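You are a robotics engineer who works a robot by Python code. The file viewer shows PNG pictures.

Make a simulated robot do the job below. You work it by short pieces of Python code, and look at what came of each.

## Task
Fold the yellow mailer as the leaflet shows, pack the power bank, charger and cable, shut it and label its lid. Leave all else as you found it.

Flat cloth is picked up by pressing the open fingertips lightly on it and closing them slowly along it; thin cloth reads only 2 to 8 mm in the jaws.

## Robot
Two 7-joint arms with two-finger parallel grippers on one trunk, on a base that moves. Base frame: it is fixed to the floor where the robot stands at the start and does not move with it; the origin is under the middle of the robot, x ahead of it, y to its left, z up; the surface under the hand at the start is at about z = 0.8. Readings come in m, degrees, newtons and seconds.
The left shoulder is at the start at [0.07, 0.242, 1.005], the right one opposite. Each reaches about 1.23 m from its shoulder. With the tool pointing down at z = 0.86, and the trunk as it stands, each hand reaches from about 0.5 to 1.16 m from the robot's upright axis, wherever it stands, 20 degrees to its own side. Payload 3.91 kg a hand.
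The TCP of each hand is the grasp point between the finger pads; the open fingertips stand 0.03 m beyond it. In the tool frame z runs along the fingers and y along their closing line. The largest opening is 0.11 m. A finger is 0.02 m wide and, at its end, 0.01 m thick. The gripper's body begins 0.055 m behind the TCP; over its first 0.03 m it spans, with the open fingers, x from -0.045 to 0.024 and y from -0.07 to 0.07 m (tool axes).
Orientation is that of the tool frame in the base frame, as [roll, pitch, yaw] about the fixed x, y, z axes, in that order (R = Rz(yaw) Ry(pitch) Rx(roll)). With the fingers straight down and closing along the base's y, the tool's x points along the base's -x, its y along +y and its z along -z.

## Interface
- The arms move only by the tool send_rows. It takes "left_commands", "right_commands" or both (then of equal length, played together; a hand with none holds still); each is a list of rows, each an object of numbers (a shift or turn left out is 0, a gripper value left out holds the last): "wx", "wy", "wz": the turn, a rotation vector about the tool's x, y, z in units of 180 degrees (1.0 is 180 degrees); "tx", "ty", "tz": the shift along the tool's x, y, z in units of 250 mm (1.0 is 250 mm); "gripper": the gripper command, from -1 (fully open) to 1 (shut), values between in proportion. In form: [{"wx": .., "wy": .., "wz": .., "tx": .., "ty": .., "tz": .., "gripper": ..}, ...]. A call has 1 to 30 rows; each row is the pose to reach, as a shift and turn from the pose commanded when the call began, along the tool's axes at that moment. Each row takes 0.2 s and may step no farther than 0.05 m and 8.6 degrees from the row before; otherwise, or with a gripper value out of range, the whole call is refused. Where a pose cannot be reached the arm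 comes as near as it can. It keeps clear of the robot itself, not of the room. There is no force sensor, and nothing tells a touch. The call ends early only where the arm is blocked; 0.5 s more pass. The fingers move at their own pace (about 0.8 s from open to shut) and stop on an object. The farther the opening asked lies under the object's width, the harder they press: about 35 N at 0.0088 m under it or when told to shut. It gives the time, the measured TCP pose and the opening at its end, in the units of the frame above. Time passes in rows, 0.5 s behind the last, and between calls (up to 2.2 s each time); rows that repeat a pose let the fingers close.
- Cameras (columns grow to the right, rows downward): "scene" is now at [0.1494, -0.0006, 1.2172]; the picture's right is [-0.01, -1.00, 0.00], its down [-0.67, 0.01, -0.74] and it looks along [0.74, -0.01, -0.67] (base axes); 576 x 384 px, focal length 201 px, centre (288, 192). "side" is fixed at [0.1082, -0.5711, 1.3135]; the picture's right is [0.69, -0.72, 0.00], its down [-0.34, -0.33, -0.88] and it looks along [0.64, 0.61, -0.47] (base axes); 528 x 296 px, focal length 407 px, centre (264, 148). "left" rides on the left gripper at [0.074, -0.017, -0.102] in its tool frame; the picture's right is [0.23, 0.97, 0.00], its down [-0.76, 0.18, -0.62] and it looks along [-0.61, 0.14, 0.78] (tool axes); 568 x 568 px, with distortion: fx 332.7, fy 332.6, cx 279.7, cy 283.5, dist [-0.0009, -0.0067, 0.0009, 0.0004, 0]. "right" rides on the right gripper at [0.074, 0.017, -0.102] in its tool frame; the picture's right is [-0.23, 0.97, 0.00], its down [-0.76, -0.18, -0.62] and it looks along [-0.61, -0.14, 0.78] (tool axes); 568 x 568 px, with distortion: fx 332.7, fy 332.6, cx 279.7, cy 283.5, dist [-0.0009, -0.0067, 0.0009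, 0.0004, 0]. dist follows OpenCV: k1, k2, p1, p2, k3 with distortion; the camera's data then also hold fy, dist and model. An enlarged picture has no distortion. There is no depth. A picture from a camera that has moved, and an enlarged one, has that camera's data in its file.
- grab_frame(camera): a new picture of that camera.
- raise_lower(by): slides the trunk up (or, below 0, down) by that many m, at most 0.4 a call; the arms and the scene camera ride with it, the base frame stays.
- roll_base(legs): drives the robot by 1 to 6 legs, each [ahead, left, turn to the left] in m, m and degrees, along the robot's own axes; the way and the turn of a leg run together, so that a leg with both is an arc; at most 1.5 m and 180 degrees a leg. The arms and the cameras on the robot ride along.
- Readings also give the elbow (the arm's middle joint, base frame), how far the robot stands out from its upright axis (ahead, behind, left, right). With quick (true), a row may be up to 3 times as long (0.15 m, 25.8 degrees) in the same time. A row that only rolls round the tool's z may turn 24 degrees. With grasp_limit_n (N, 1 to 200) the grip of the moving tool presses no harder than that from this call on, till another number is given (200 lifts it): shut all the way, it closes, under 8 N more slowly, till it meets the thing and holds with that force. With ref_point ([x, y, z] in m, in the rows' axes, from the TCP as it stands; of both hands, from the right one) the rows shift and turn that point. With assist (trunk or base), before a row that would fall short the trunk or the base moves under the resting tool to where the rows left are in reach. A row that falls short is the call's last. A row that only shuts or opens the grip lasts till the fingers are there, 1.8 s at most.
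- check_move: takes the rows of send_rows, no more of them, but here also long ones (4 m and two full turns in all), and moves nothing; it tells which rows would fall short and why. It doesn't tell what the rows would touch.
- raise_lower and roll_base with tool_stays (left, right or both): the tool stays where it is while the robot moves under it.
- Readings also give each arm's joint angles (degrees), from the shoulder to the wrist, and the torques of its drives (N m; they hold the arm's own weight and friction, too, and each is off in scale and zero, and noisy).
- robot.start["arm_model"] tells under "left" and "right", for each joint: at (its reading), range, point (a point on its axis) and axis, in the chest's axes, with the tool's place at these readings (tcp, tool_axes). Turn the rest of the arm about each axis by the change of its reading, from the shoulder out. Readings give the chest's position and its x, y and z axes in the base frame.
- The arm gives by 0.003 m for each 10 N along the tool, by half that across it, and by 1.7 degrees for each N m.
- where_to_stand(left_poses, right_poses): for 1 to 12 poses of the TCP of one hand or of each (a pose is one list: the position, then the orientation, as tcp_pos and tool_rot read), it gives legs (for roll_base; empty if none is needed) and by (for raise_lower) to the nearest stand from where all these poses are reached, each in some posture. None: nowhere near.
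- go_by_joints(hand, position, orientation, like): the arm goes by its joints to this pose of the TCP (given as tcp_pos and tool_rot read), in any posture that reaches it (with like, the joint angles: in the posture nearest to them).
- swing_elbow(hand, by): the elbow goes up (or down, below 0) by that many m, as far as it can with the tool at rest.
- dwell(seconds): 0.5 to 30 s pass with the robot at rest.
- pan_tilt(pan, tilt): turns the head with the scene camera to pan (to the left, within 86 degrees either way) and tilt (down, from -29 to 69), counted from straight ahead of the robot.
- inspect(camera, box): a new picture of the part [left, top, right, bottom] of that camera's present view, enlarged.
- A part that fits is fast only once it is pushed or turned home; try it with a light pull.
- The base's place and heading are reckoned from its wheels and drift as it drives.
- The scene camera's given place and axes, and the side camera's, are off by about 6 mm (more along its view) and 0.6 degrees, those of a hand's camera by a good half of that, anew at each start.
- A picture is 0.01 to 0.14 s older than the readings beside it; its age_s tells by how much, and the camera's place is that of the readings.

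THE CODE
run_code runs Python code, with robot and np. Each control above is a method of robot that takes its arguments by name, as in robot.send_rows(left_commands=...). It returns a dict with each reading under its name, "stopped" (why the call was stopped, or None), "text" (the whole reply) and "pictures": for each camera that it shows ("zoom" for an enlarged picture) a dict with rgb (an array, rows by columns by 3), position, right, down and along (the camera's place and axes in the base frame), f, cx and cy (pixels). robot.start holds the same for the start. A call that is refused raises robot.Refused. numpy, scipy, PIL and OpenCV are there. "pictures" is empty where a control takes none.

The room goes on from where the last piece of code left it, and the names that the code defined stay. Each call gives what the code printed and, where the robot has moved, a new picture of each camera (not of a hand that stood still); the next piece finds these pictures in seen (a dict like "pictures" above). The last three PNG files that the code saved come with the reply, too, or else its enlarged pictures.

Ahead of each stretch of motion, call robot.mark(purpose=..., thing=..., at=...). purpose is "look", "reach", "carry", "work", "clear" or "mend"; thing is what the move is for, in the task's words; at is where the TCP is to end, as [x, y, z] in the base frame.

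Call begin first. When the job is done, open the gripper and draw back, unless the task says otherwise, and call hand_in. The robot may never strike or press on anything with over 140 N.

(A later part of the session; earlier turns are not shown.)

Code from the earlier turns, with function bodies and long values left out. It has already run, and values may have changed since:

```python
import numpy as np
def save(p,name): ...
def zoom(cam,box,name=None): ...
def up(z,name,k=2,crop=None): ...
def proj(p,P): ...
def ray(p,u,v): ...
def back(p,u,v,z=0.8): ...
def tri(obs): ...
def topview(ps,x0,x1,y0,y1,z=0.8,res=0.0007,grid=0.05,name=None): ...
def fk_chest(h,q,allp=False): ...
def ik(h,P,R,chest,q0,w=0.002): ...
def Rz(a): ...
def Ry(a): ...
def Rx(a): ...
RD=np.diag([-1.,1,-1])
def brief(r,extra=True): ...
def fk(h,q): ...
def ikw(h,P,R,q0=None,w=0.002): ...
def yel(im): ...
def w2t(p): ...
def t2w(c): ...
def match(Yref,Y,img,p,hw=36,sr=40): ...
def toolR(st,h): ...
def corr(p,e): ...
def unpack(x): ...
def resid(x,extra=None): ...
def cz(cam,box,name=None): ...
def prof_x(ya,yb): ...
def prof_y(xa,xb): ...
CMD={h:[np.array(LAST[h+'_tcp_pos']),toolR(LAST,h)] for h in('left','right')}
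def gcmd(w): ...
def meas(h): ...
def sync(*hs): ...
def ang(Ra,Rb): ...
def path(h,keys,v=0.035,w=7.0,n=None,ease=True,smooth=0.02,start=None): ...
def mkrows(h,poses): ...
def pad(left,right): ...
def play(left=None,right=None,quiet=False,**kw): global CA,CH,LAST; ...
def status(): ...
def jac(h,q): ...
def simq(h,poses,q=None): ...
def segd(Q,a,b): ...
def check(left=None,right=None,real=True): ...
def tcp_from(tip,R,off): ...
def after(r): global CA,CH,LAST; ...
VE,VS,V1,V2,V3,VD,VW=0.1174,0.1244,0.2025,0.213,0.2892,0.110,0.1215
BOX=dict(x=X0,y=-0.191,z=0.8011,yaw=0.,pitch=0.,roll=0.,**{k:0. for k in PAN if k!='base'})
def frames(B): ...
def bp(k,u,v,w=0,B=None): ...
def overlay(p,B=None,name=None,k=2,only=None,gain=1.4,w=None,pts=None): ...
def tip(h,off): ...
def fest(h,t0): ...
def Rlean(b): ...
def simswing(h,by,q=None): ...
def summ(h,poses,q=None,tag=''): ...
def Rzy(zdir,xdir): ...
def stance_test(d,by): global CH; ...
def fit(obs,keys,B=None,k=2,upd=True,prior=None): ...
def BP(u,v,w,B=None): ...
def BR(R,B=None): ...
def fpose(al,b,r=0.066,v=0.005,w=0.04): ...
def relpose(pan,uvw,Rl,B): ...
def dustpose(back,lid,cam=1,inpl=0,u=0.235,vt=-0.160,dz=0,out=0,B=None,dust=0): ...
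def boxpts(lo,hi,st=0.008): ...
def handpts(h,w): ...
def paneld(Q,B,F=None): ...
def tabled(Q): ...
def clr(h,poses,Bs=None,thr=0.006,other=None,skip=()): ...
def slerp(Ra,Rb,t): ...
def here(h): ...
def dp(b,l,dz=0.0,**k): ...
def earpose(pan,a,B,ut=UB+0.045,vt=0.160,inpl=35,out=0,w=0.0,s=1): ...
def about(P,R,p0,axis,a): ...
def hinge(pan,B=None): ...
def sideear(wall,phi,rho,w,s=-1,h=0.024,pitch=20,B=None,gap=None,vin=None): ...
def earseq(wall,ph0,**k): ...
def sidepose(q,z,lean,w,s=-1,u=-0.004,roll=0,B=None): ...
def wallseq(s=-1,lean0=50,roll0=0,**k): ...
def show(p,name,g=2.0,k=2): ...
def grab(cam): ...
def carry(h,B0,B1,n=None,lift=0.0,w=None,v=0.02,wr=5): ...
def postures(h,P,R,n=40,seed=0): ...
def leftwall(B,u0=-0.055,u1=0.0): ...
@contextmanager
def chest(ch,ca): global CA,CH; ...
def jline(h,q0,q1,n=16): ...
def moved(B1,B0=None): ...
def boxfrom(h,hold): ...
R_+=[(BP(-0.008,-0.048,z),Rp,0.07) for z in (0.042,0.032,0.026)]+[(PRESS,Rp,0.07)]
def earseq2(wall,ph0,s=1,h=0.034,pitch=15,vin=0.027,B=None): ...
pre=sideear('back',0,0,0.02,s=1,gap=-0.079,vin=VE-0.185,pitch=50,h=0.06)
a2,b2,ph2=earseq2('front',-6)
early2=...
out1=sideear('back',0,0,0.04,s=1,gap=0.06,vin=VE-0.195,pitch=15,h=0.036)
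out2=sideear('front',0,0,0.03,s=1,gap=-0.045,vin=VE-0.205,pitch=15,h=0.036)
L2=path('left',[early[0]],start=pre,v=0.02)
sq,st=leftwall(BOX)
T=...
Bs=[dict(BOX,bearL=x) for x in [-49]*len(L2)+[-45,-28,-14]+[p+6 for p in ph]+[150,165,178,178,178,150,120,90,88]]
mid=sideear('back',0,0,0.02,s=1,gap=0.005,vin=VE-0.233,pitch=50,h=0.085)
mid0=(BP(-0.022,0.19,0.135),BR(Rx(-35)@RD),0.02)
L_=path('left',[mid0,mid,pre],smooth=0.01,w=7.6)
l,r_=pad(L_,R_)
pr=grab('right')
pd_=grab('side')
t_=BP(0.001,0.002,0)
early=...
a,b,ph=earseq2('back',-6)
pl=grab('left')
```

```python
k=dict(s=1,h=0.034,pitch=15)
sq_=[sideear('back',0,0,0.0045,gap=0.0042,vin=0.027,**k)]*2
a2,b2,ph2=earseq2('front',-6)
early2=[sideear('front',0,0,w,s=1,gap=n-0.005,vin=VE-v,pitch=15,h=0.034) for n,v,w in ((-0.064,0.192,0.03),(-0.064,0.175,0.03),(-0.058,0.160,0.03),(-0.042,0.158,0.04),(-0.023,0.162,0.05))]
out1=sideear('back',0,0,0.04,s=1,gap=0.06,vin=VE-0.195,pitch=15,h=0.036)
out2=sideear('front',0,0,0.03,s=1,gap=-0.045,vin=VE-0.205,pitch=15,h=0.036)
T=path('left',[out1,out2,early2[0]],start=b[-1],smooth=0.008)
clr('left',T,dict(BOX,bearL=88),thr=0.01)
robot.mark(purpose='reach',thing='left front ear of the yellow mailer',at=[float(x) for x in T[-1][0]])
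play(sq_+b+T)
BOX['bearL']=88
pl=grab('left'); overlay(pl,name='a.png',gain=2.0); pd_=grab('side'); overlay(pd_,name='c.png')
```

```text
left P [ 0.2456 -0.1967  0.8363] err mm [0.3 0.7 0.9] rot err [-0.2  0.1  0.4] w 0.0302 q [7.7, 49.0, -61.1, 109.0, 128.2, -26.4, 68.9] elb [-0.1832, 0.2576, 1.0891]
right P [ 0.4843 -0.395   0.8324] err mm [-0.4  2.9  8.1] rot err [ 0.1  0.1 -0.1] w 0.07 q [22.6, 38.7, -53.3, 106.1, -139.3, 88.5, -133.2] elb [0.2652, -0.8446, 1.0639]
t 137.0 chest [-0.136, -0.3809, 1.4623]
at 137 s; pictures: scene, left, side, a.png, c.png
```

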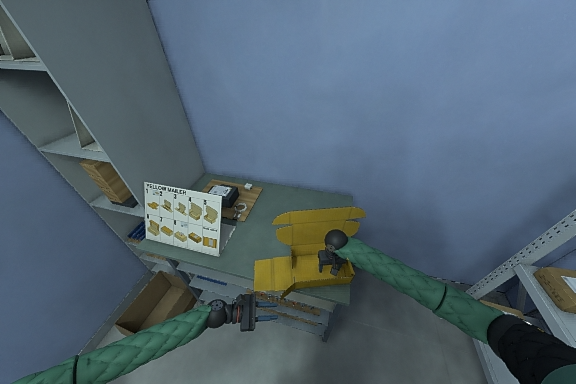

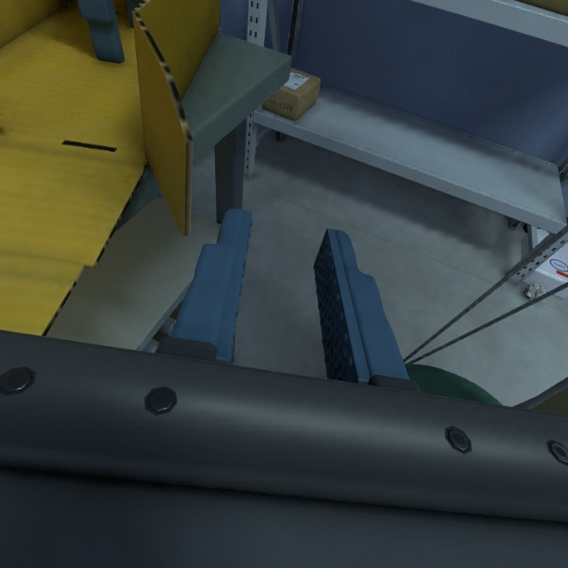

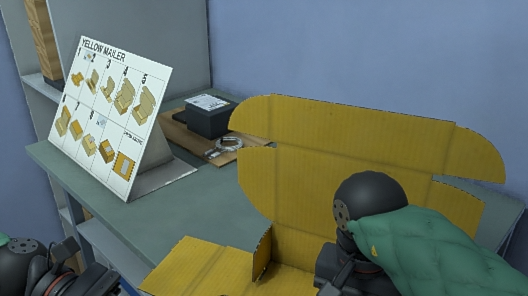

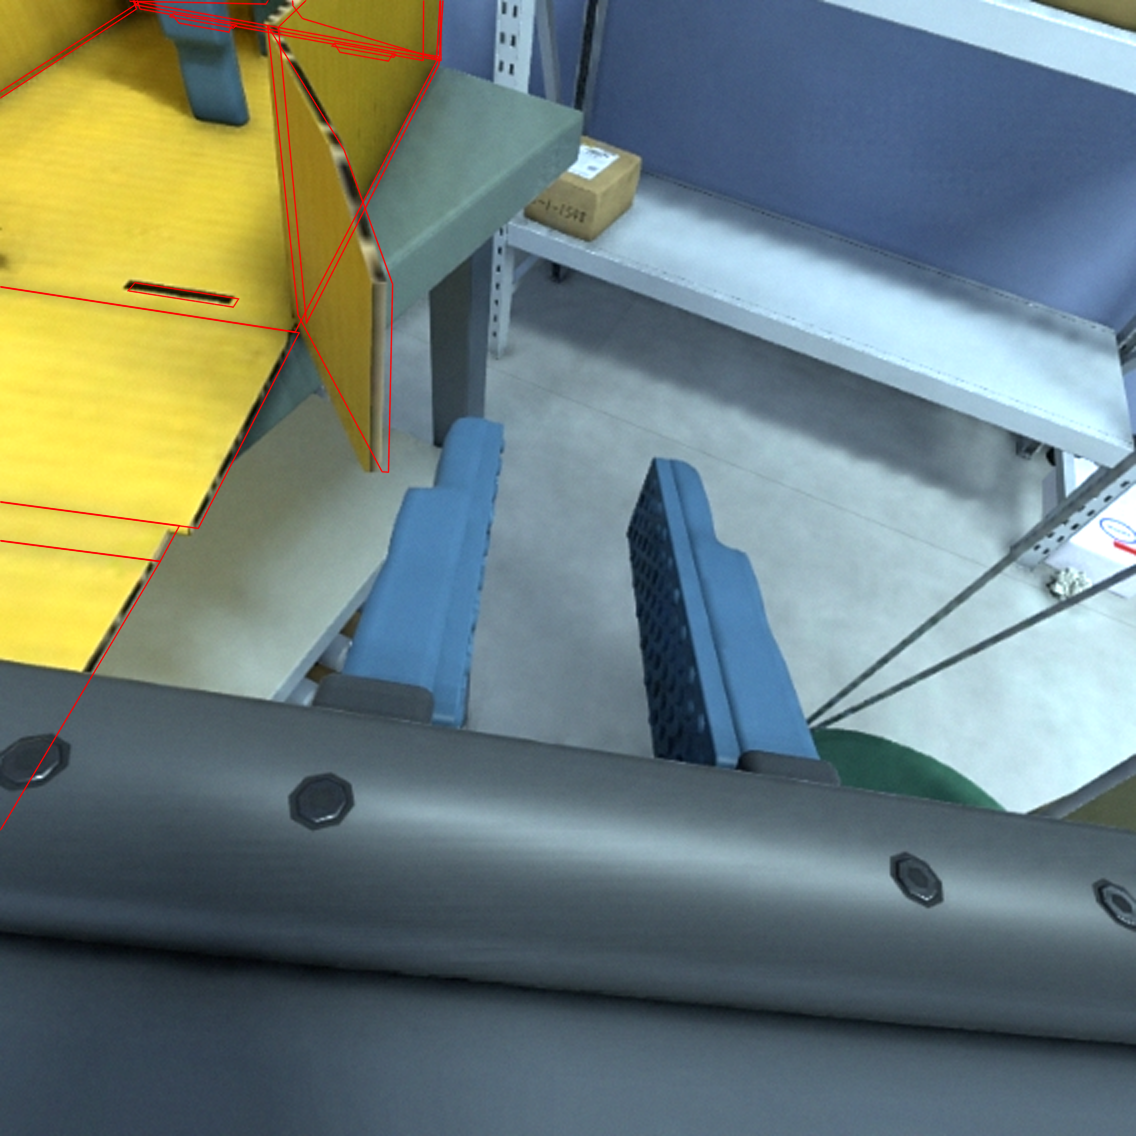

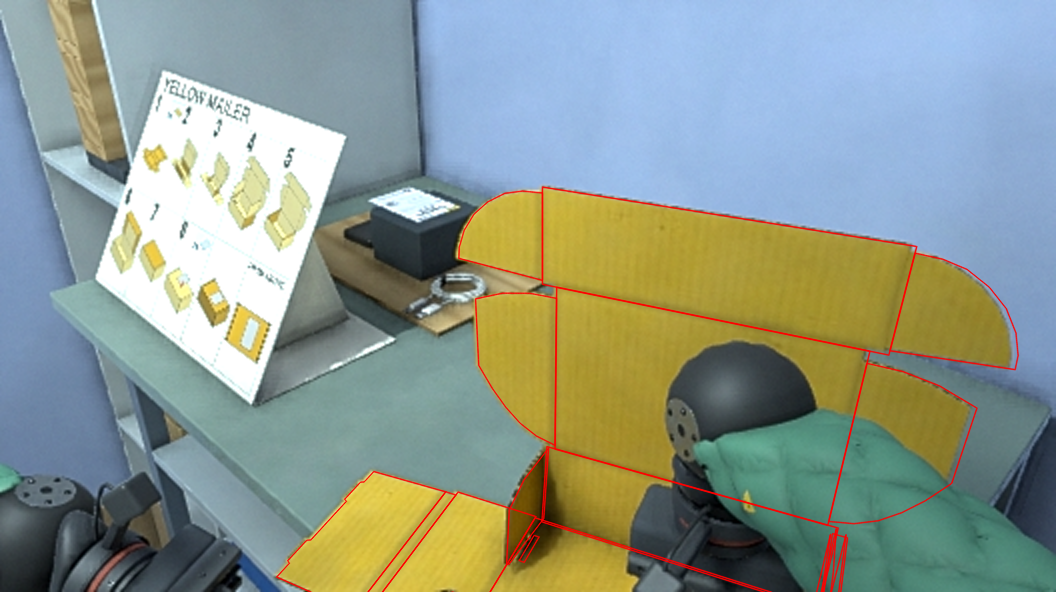

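```python
a2,b2,ph2=earseq2('front',-6)
k=dict(s=1,h=0.034,pitch=15)
a2=a2[:-3]+[sideear('front',0,0,w,gap=g,vin=0.028,**k) for w,g in ((0.008,0.0065),(0.0045,0.0042),(0.0045,0.0042),(0.0045,0.0042))]
rows=early2[1:]+a2+b2
clr('left',rows,dict(BOX,fearL=178),skip=('f:fearL',),thr=0.007,other=[(CMD['right'][0],CMD['right'][1],0.07)])
robot.mark(purpose='work',thing='left front ear of the yellow mailer',at=[float(x) for x in a2[-1][0]])
play(rows+[sideear('front',0,0,0.04,gap=0.03,vin=-0.05,s=1,h=0.036,pitch=18)])
BOX['fearL']=88
pl=grab('left'); overlay(pl,name='a.png',gain=2.0); pd_=grab('side'); overlay(pd_,name='c.png')
```

```text
left 13 f+:front 4
left 14 f+:front 0; f-:front 5
left 15 f+:front -1; f-:front 3
left 16 f+:front -1; f-:front 3
left 17 f+:front -1; f-:front 3
left 18 f+:front 6
left P [ 0.3431 -0.1888  0.8489] err mm [ 1.6 -0.2  1.8] rot err [-0.2 -0.   0.1] w 0.0403 q [20.2, 46.1, -66.9, 104.0, 124.9, -26.1, 78.9] elb [-0.0961, 0.2623, 1.0928]
right P [ 0.4846 -0.3949  0.8324] err mm [-0.1  3.   8.1] rot err [ 0.1  0.1 -0.1] w 0.0697 q [22.6, 38.7, -53.3, 106.2, -139.3, 88.5, -133.1] elb [0.2655, -0.8482, 1.0669]
t 142.2 chest [-0.1337, -0.3792, 1.4638]
at 142 s; pictures: scene, left, side, a.png, c.png
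```

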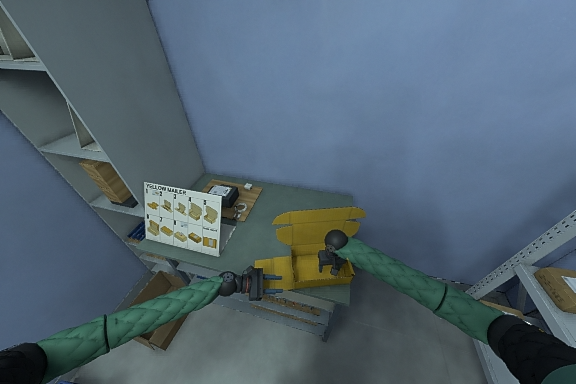

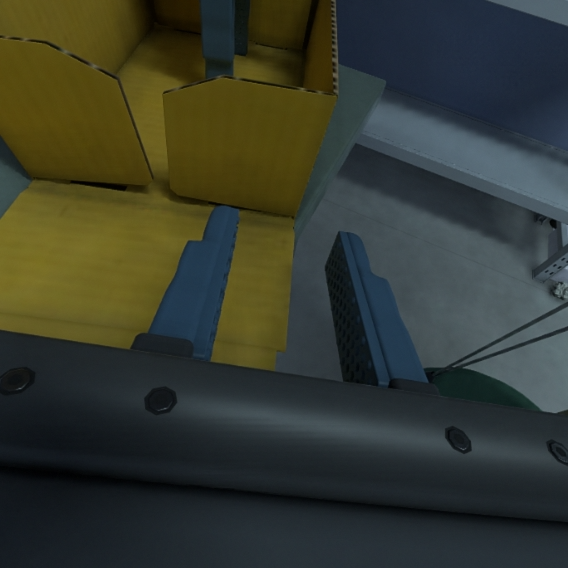

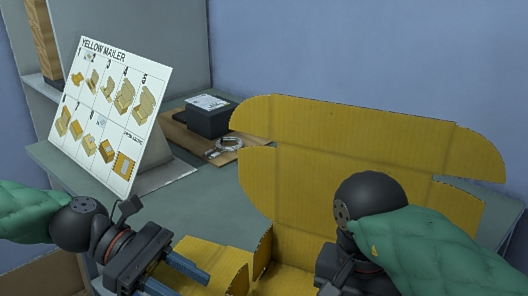

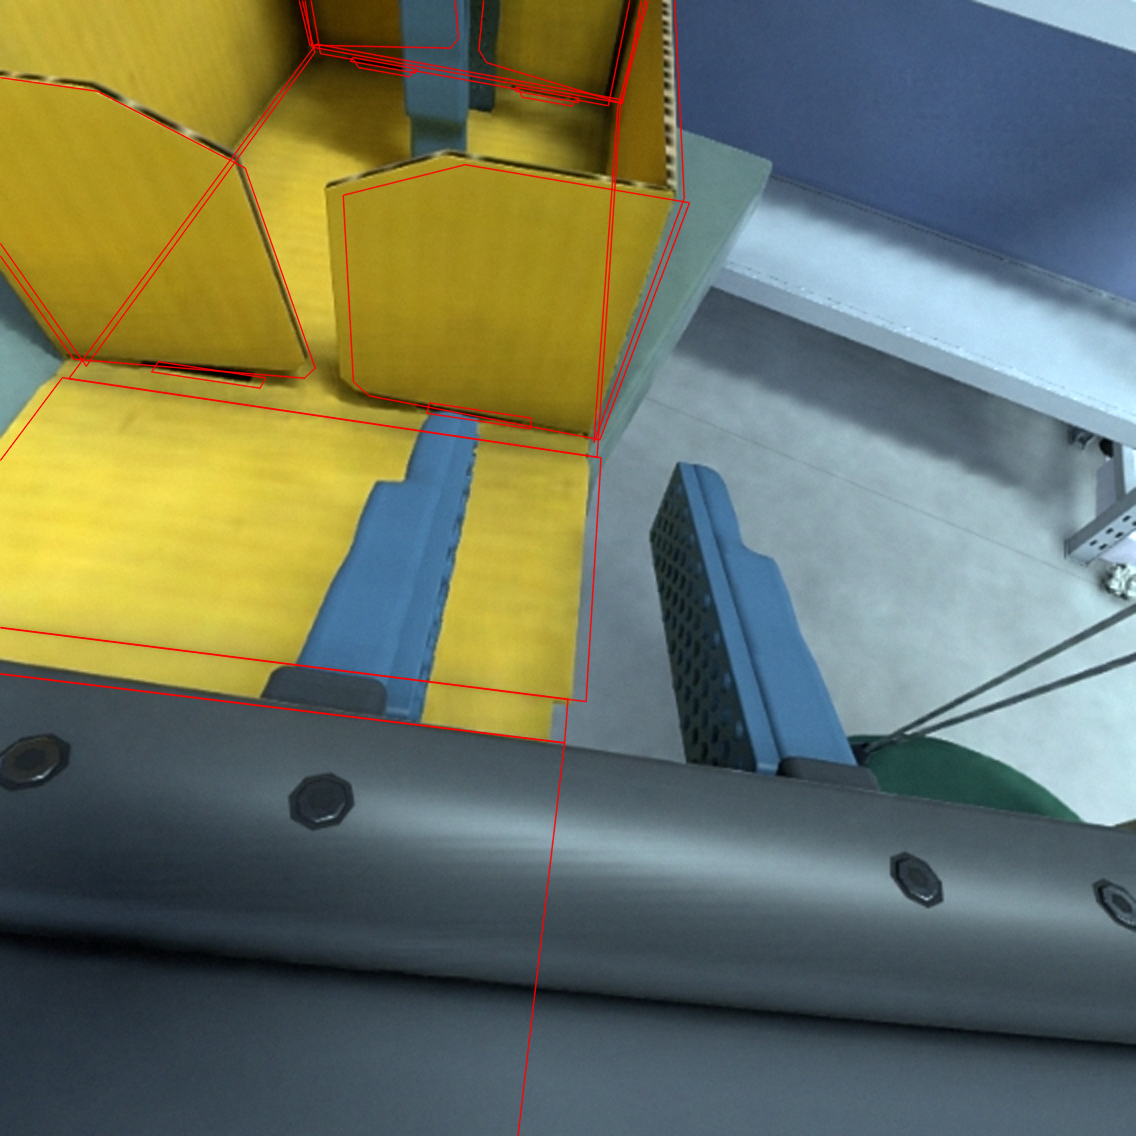

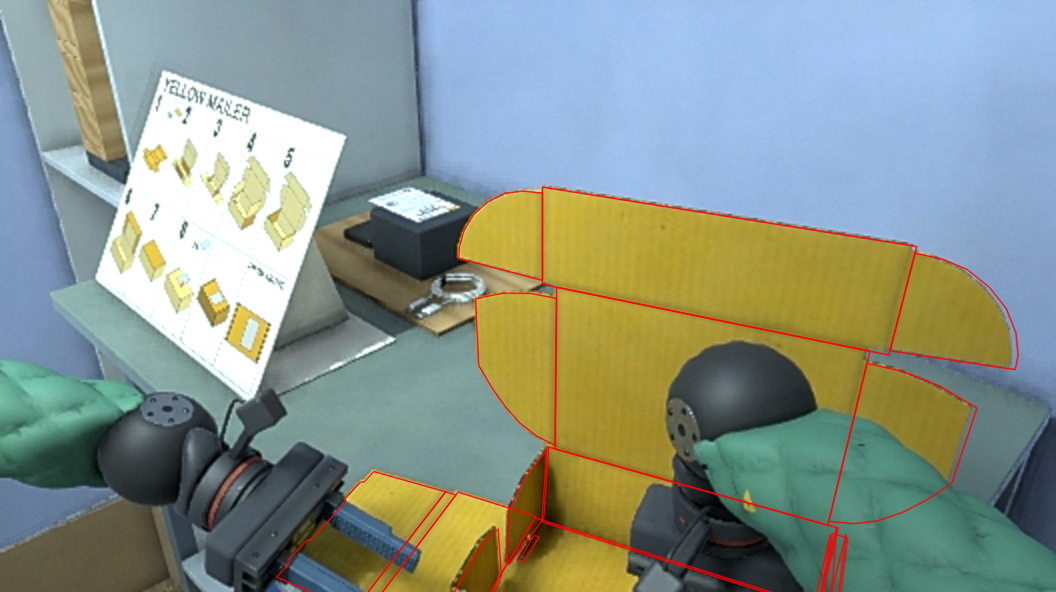

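```python
obs=[(pl,'outL',(-0.078,0.2025),(573,702)),(pl,'brgL',(-0.0737,0.2025),(553,702)),(pl,'fearL',(-0.1527,0.1174,0),(669,190)),(pl,'fearL',(-0.1367,0.1903,0),(329,187)),(pl,'fearL',(-0.1492,0.165,0),(449,154)),(pl,'fearL',(-0.0837,0.1903),(341,376)),(pl,'bearL',(0.1378,0.1903,0),(237,160)),(pl,'bearL',(0.1503,0.165,0),(96,87)),(pl,'bearL',(0.0853,0.1903),(306,362)),(pl,'base',(0.0757,-0.1127),(315,52)),(pl,'base',(-0.0757,-0.1127),(614,103))]
Bf=fit(obs,['x','y','yaw','front','back','fearL','bearL'],upd=False)
overlay(pl,Bf,name='a.png',gain=2.0)
Rb,tb=frames(BOX)['base']; print(Rb.T@(bp('base',0,VS,0,Bf)-bp('base',0,VS,0)))
```

```text
{'x': (0.478, 0.0002), 'y': (-0.3483, 0.0003), 'yaw': (19.7022, 0.0809), 'front': (85.8259, 0.3109), 'back': (84.4165, 0.1899), 'fearL': (89.3051, 0.6507), 'bearL': (88.6528, 0.4792)} res mm [1.3 1.6 1.1 0.2 0.7 1.  0.5 0.8 0.4 1.9 3. ]
[ 0.0032 -0.0012  0.    ]
at 142 s; pictures: a.png
```

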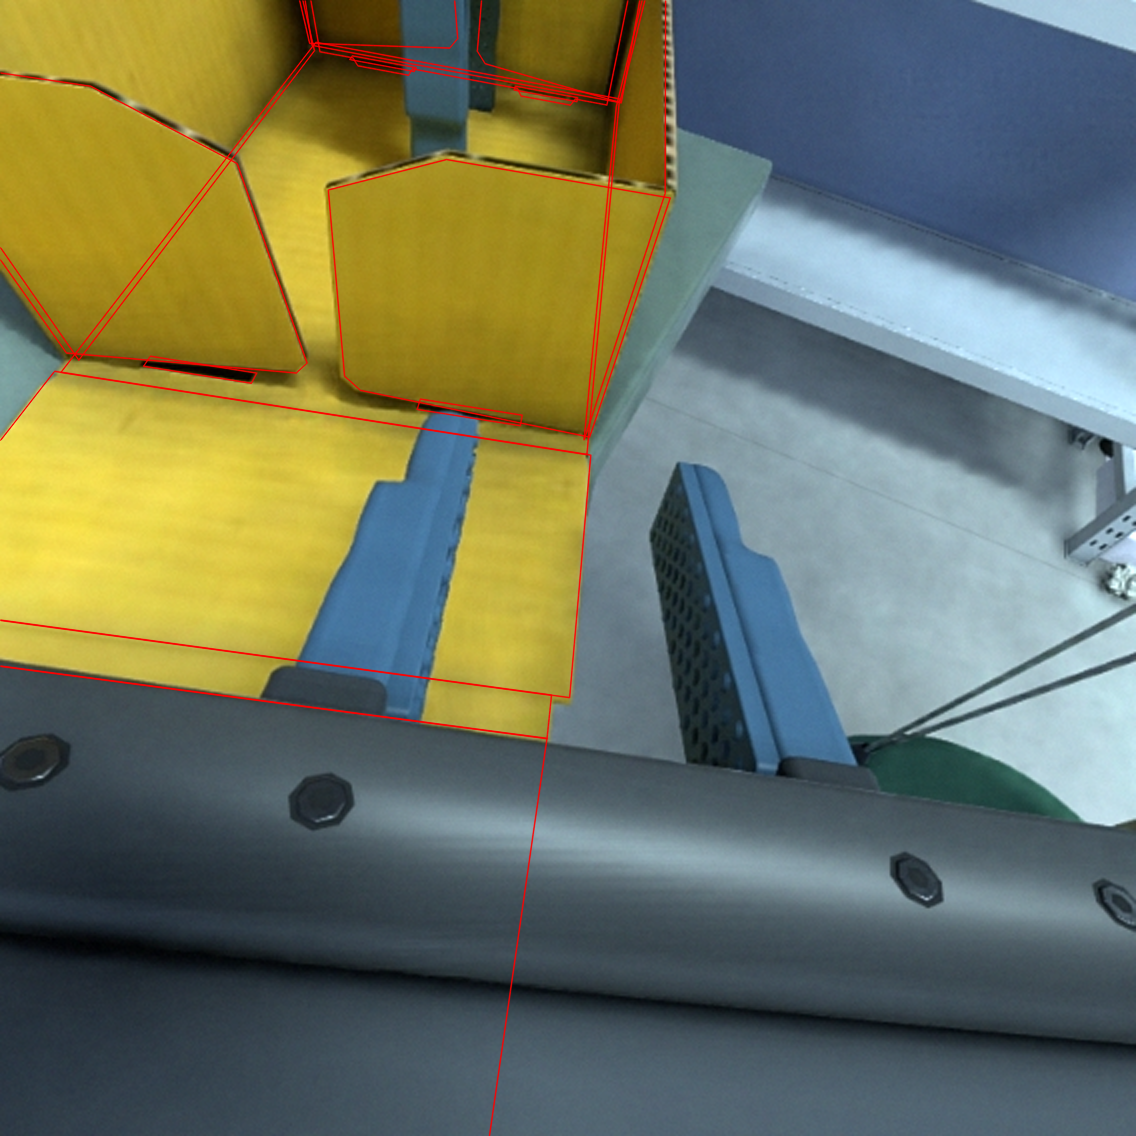

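```python
BOX.update(Bf); BOX['yaw']=19.85
sq,st=leftwall(BOX,u0=-0.052,u1=-0.004)
k1=sidepose(0.115,0.030,56,0.02,s=1,u=-0.095); k2=sidepose(0.146,-0.034,50,0.02,s=1,u=-0.098)
k0=(k1[0]*0.5+CMD['left'][0]*0.5+[0,0,0.008],slerp(CMD['left'][1],k1[1],0.6),0.02)
T=path('left',[k0,k1,(k2[0],k2[1],0.02,0.025)],smooth=0.005,w=7.8)+[sidepose(0.146,-0.036,50,0.02,s=1,u=u) for u in (-0.082,-0.064,-0.053)]
oth=[(meas('right')[0],CMD['right'][1],0.07)]
clr('left',T,thr=0.010,other=oth); print(len(T))
Bs=[dict(BOX,outL=a_,brgL=b_,innL=c_) for a_,b_,c_ in st]+[dict(BOX,outL=91,brgL=88,innL=x) for x in (10,20,30,40,50,60,70,80,88,90,90,90)]
clr('left',sq,Bs,thr=0.008,other=oth,skip=('f:innL','f:outL','f:brgL'))
q=summ('left',T); summ('left',sq,q)
print([ (round(ang(a_[1],b_[1]),1),round(np.linalg.norm(a_[0]-b_[0]),3)) for a_,b_ in zip((T+sq)[len(T)-1:],sq)])
```

```text
left 16 f-:innL 1
left 17 f-:innL 0
left 18 f-:innL 0; f-:table 9
19
left 17 f+:fearL 8; f+:bearL 7
left 18 f+:fearL 8; f+:bearL 7
left 19 f+:fearL 7; f+:bearL 6
left 20 f+:fearL 7; f+:bearL 6
left 21 f+:fearL 6; f+:bearL 5
left 22 f+:fearL 6; f+:bearL 5
left 23 f+:base 8; f+:fearL 6; f+:bearL 5; f-:base 8
left 24 f+:base 7; f+:fearL 5; f+:bearL 5; f-:base 7; f-:fearL 6; f-:bearL 7
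left 25 f+:base 7; f+:fearL 5; f+:bearL 4; f-:base 7; f-:fearL 4; f-:bearL 5
left 26 f+:base 7; f+:fearL 5; f+:bearL 4; f-:base 7; f-:fearL 4; f-:bearL 5
 left 19 end [ 22.  50. -67. 100.  95. -34.  19.] margin [86. 69. 78. 36. 40. 81. 95.] err 0.0 elb [-0.1   0.29  1.12] leaf 0.105 maxstep 6.0
 left 27 end [ 45.  26. -84.  99.  48. -83.  78.] margin [88. 48. 63. 29. 69. 31. 93.] err 0.0 elb [0.15 0.16 1.12] leaf 0.105 maxstep 8.0
[(np.float64(0.0), np.float64(0.002)), (np.float64(2.6), np.float64(0.024)), (np.float64(2.9), np.float64(0.027)), (np.float64(3.1), np.float64(0.03)), (np.float64(3.4), np.float64(0.031)), (np.float64(3.4), np.float64(0.029)), (np.float64(3.4), np.float64(0.028)), (np.float64(3.4), np.float64(0.027)), (np.float64(3.1), np.float64(0.026)), (np.float64(2.6), np.float64(0.021)), (np.float64(2.0), np.float64(0.019)), (np.float64(2.0), np.float64(0.014)), (np.float64(2.0), np.float64(0.016)), (np.float64(2.0), np.float64(0.016)), (np.float64(2.0), np.float64(0.015)), (np.float64(2.0), np.float64(0.009)), (np.float64(2.0), np.float64(0.009)), (np.float64(3.0), np.float64(0.009)), (np.float64(2.0), np.float64(0.011)), (np.float64(2.0), np.float64(0.011)), (np.float64(1.0), np.float64(0.011)), (np.float64(0.0), np.float64(0.009)), (np.float64(0.0), np.float64(0.005)), (np.float64(0.0), np.float64(0.004)), (np.float64(0.0), np.float64(0.002)), (np.float64(0.0), np.float64(0.001)), (np.float64(0.0), np.float64(0.0))]
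at 142 s; pictures: none, as the robot has not moved
```

```python
for px in ((592,470),(680,300),(771,162),(680,130)): print(np.round(back(pl,px[0]/2,px[1]/2,0.8),4))
sq,st=leftwall(BOX,u0=-0.055,u1=-0.004)
k2=sidepose(0.150,-0.042,50,0.02,s=1,u=-0.098)
T=path('left',[k0,k1,(k2[0],k2[1],0.02,0.025)],smooth=0.005,w=7.8)+[sidepose(0.150,-0.044,50,0.02,s=1,u=u) for u in (-0.082,-0.064,-0.056)]
clr('left',T,thr=0.014,other=oth); clr('left',sq[:4],Bs,thr=0.014,skip=('f:innL','f:outL','f:brgL'))
```

```text
[ 0.3604 -0.2543  0.8   ]
[ 0.3654 -0.3514  0.8   ]
[ 0.3636 -0.4862  0.8   ]
[ 0.4119 -0.4863  0.8   ]
left 10 f+:innL 13
left 11 f+:innL 12
left 12 f+:innL 13
left 13 f-:innL 14
left 16 f-:innL 7
left 17 f-:innL 6
left 18 f-:innL 5; body:table 12
left 0 f-:table 11; body:table 13
left 1 f-:table 12
at 142 s; pictures: none, as the robot has not moved
```

```python
robot.mark(purpose='work',thing='left side wall of the yellow mailer',at=[float(x) for x in sq[9][0]])
play(T+sq[:10])
Bt=dict(BOX,outL=85)
pl=grab('left'); overlay(pl,Bt,name='a.png',gain=2.0); pd_=grab('side'); overlay(pd_,Bt,name='c.png')
```

```text
left P [ 0.4182 -0.1845  0.9488] err mm [2.7 2.3 1.9] rot err [-0.2 -0.2  0. ] w 0.0404 q [42.3, 39.8, -72.7, 114.5, 58.3, -69.2, 71.3] elb [0.06, 0.2597, 1.1498]
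right P [ 0.4855 -0.3947  0.8335] err mm [0.8 3.2 9.2] rot err [ 0.   0.  -0.4] w 0.0696 q [22.5, 38.7, -53.3, 106.4, -139.5, 88.6, -132.7] elb [0.2657, -0.8458, 1.0665]
t 148.4 chest [-0.132, -0.381, 1.4639]
at 148 s; pictures: scene, left, side, a.png, c.png
```

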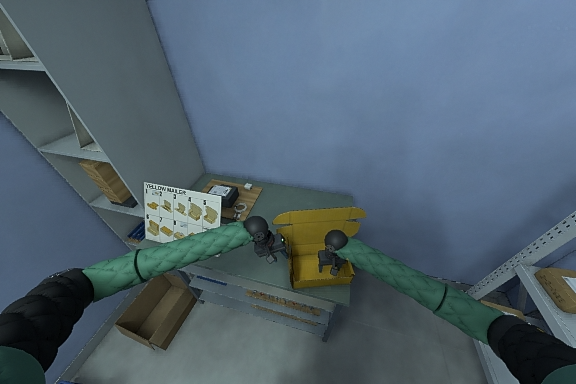

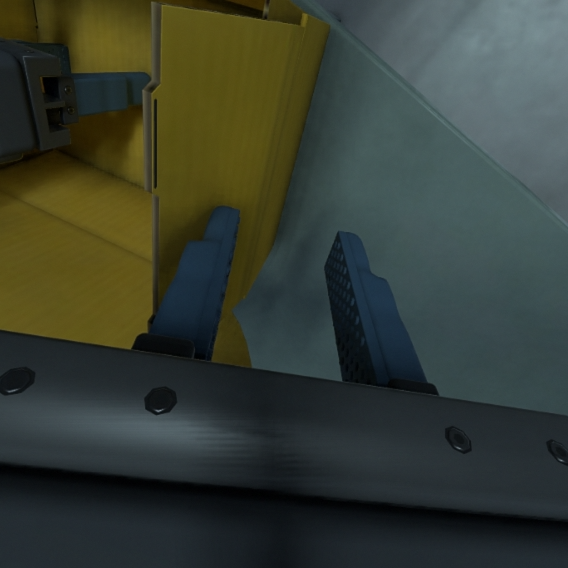

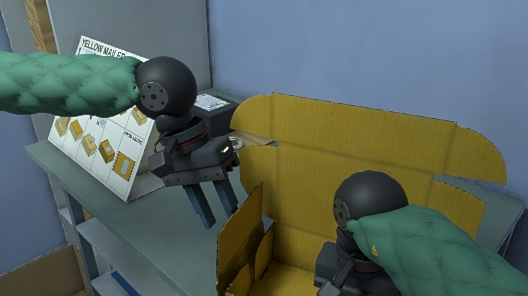

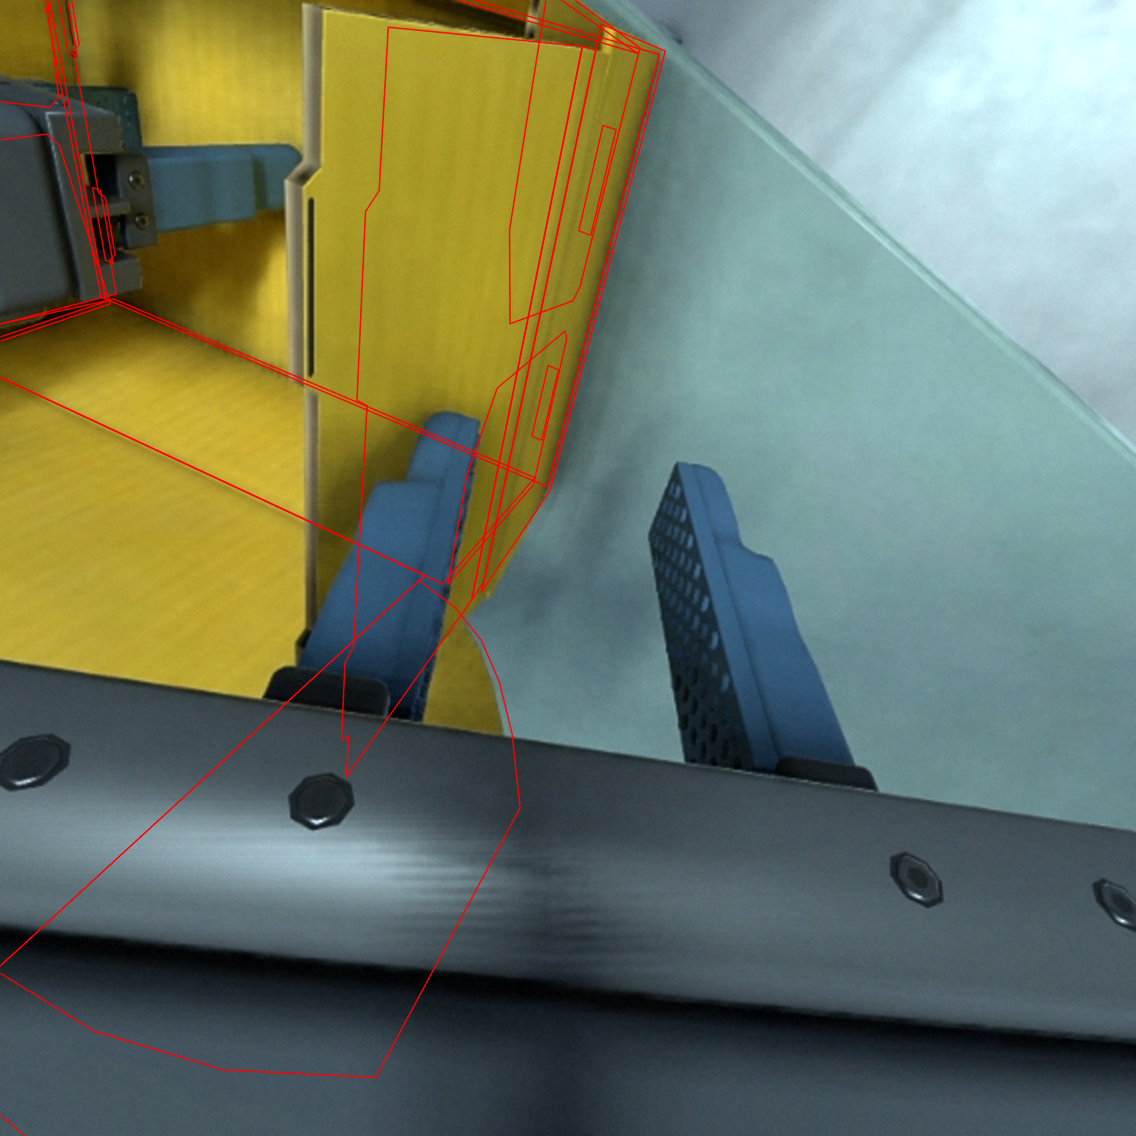

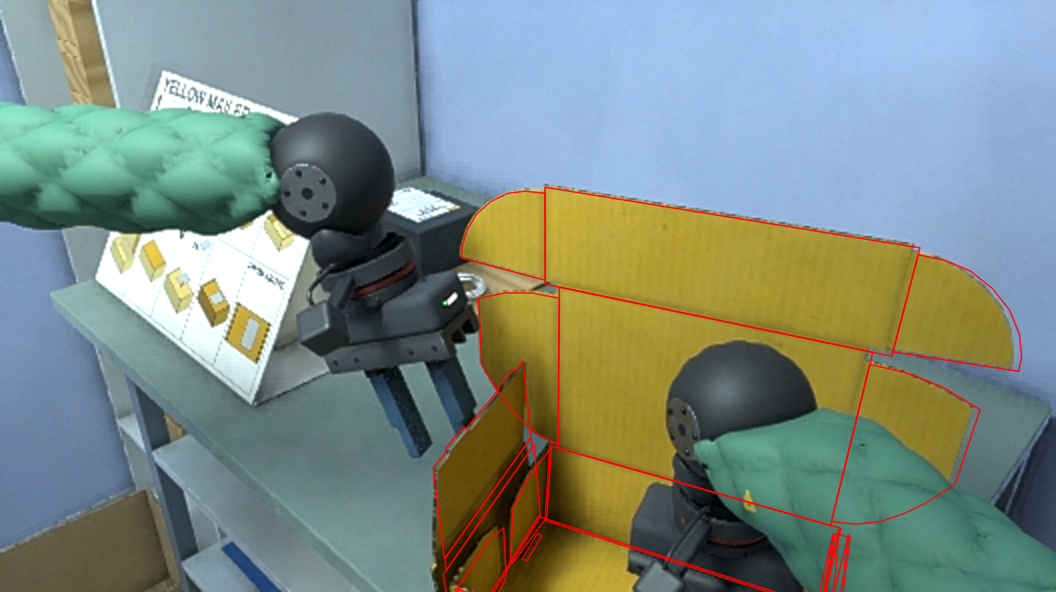

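```python
robot.mark(purpose='work',thing='left inner wall of the yellow mailer',at=[float(x) for x in sq[-1][0]])
play(sq[10:]+[sq[-1]])
Bt=dict(BOX,outL=90,brgL=90,innL=90)
pl=grab('left'); overlay(pl,Bt,name='a.png',gain=2.0); pr=grab('right'); overlay(pr,Bt,name='b.png',gain=2.0); pd_=grab('side'); overlay(pd_,Bt,name='c.png')
```

```text
left P [ 0.4351 -0.2372  0.839 ] err mm [ 1.2  0.6 -0.1] rot err [ 0.3  0.3 -0.1] w 0.013 q [44.5, 26.0, -82.7, 100.5, 47.4, -84.4, 77.6] elb [0.1461, 0.1639, 1.1096]
right P [ 0.4855 -0.3949  0.8335] err mm [0.8 3.  9.2] rot err [-0.1  0.1 -0.2] w 0.0696 q [22.5, 38.8, -53.3, 106.5, -139.5, 88.6, -132.7] elb [0.2642, -0.8499, 1.063]
t 152.7 chest [-0.1309, -0.3817, 1.4625]
at 153 s; pictures: scene, left, side, a.png, b.png, c.png
```

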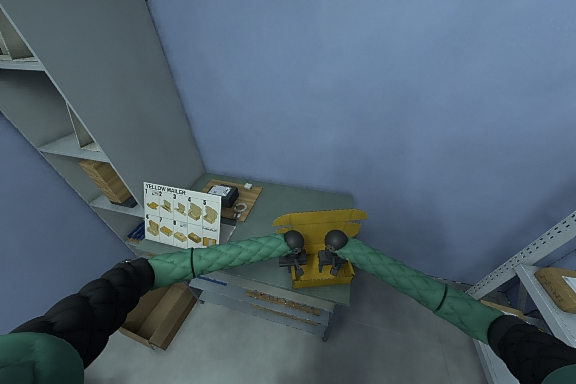

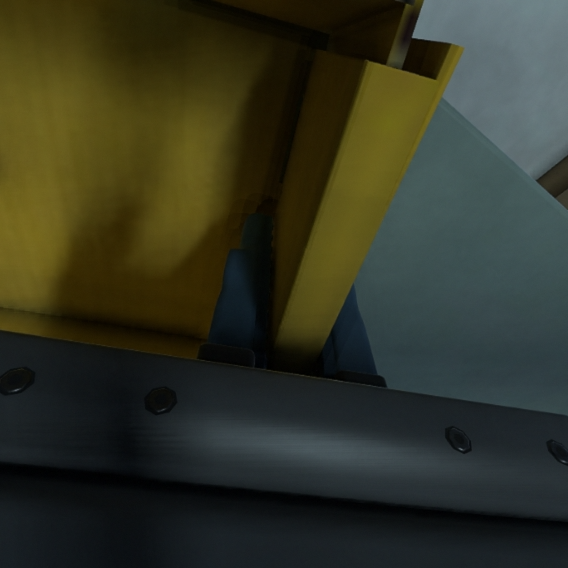

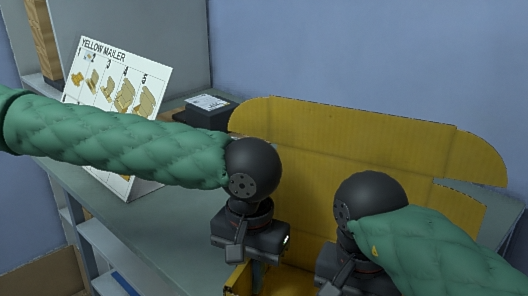

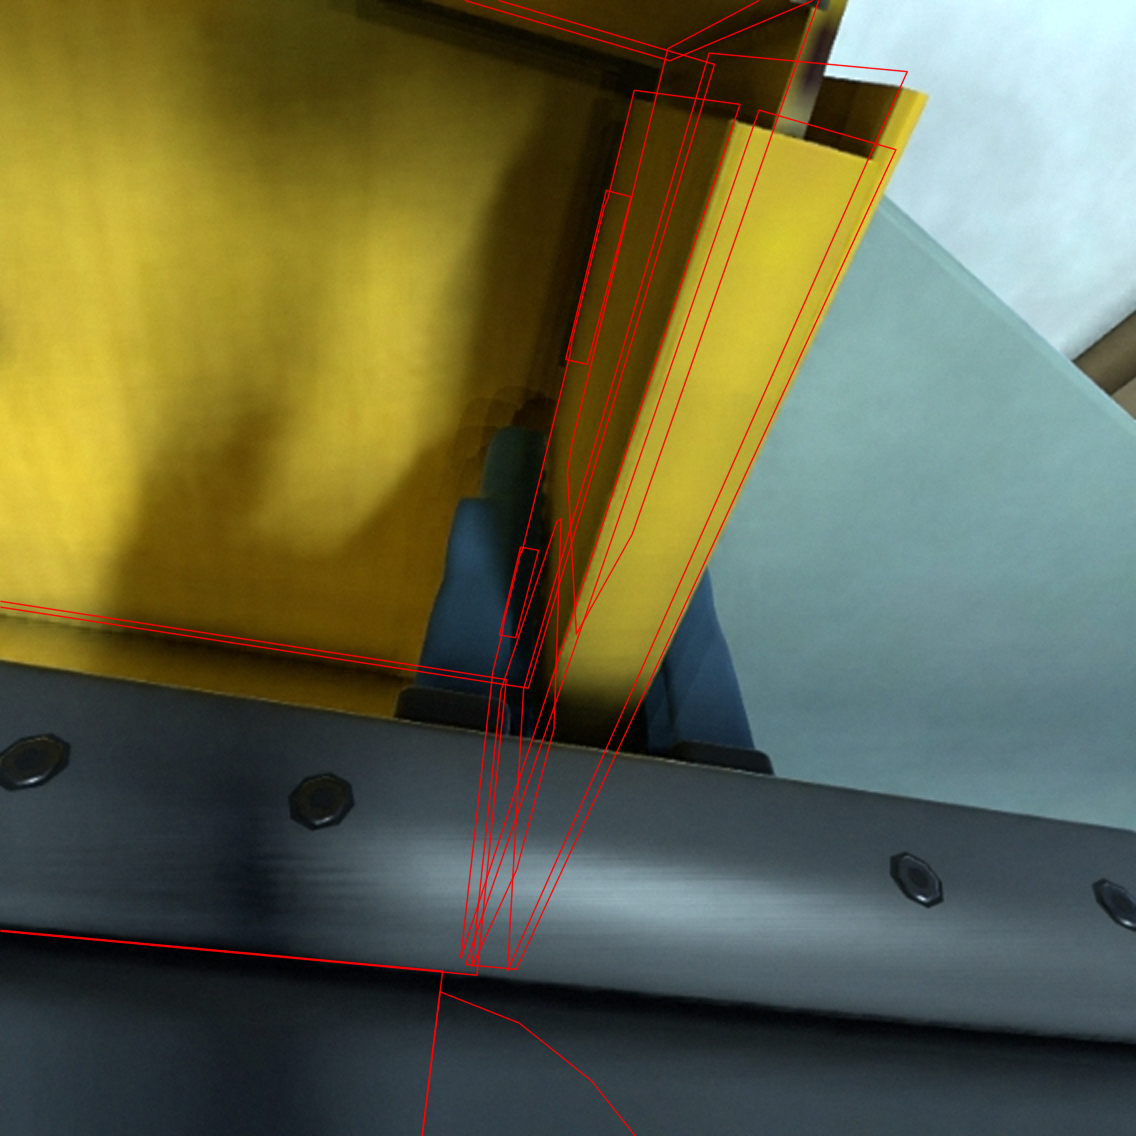

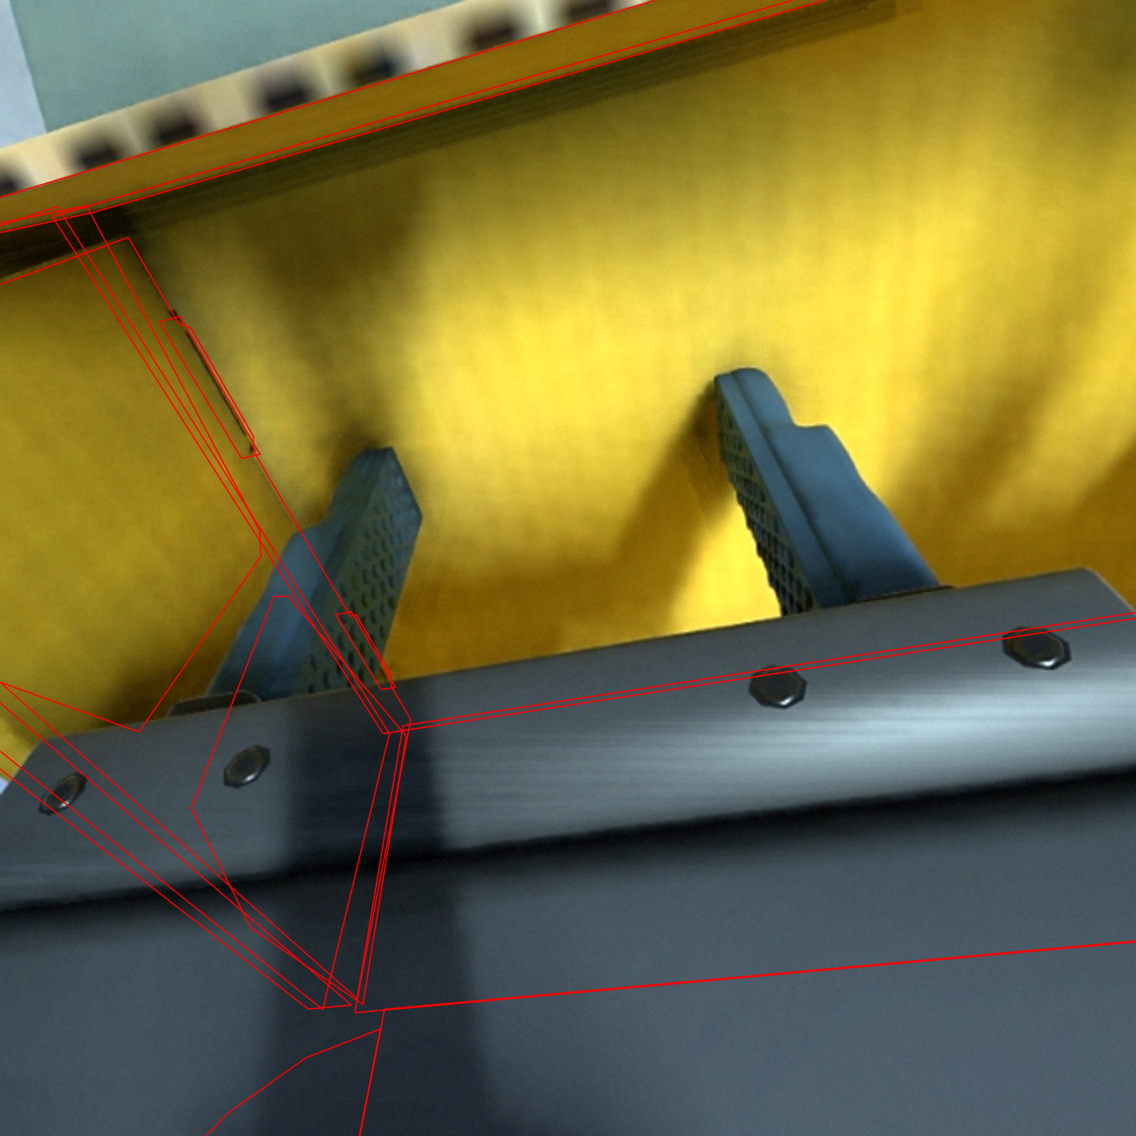

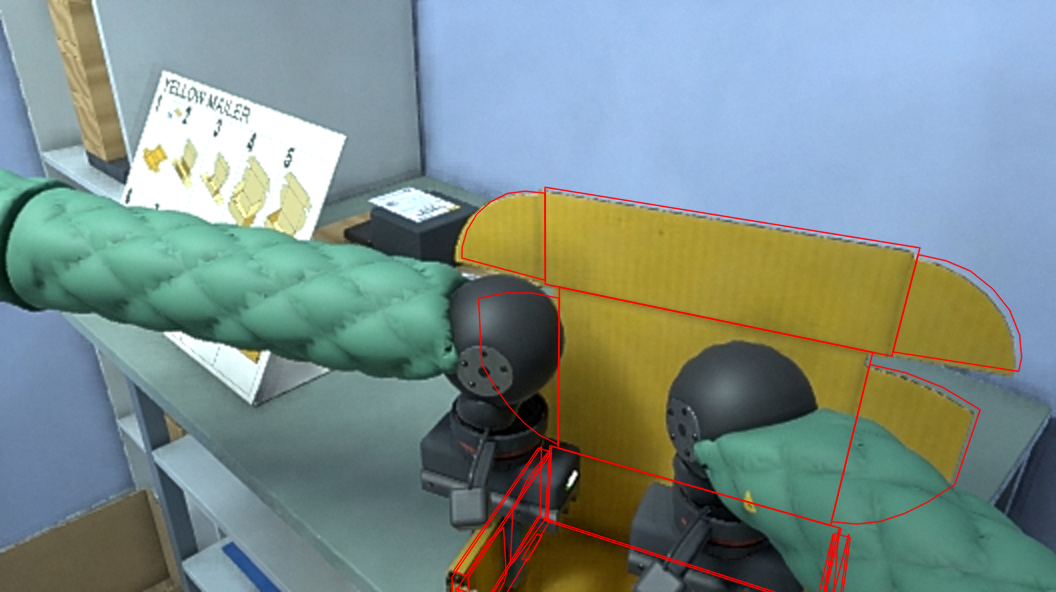

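```python
BOX.update(outL=90,brgL=90,innL=90,front=88.5,back=86)
z=cz('left',[240,20,360,220],None); show(z,'a.png',3.5,2)
zs1=cz('scene',[185,165,275,235],'b.png')
zd1=cz('side',[150,80,250,150],'c.png')
```

```text
at 153 s; pictures: a.png, b.png, c.png
```

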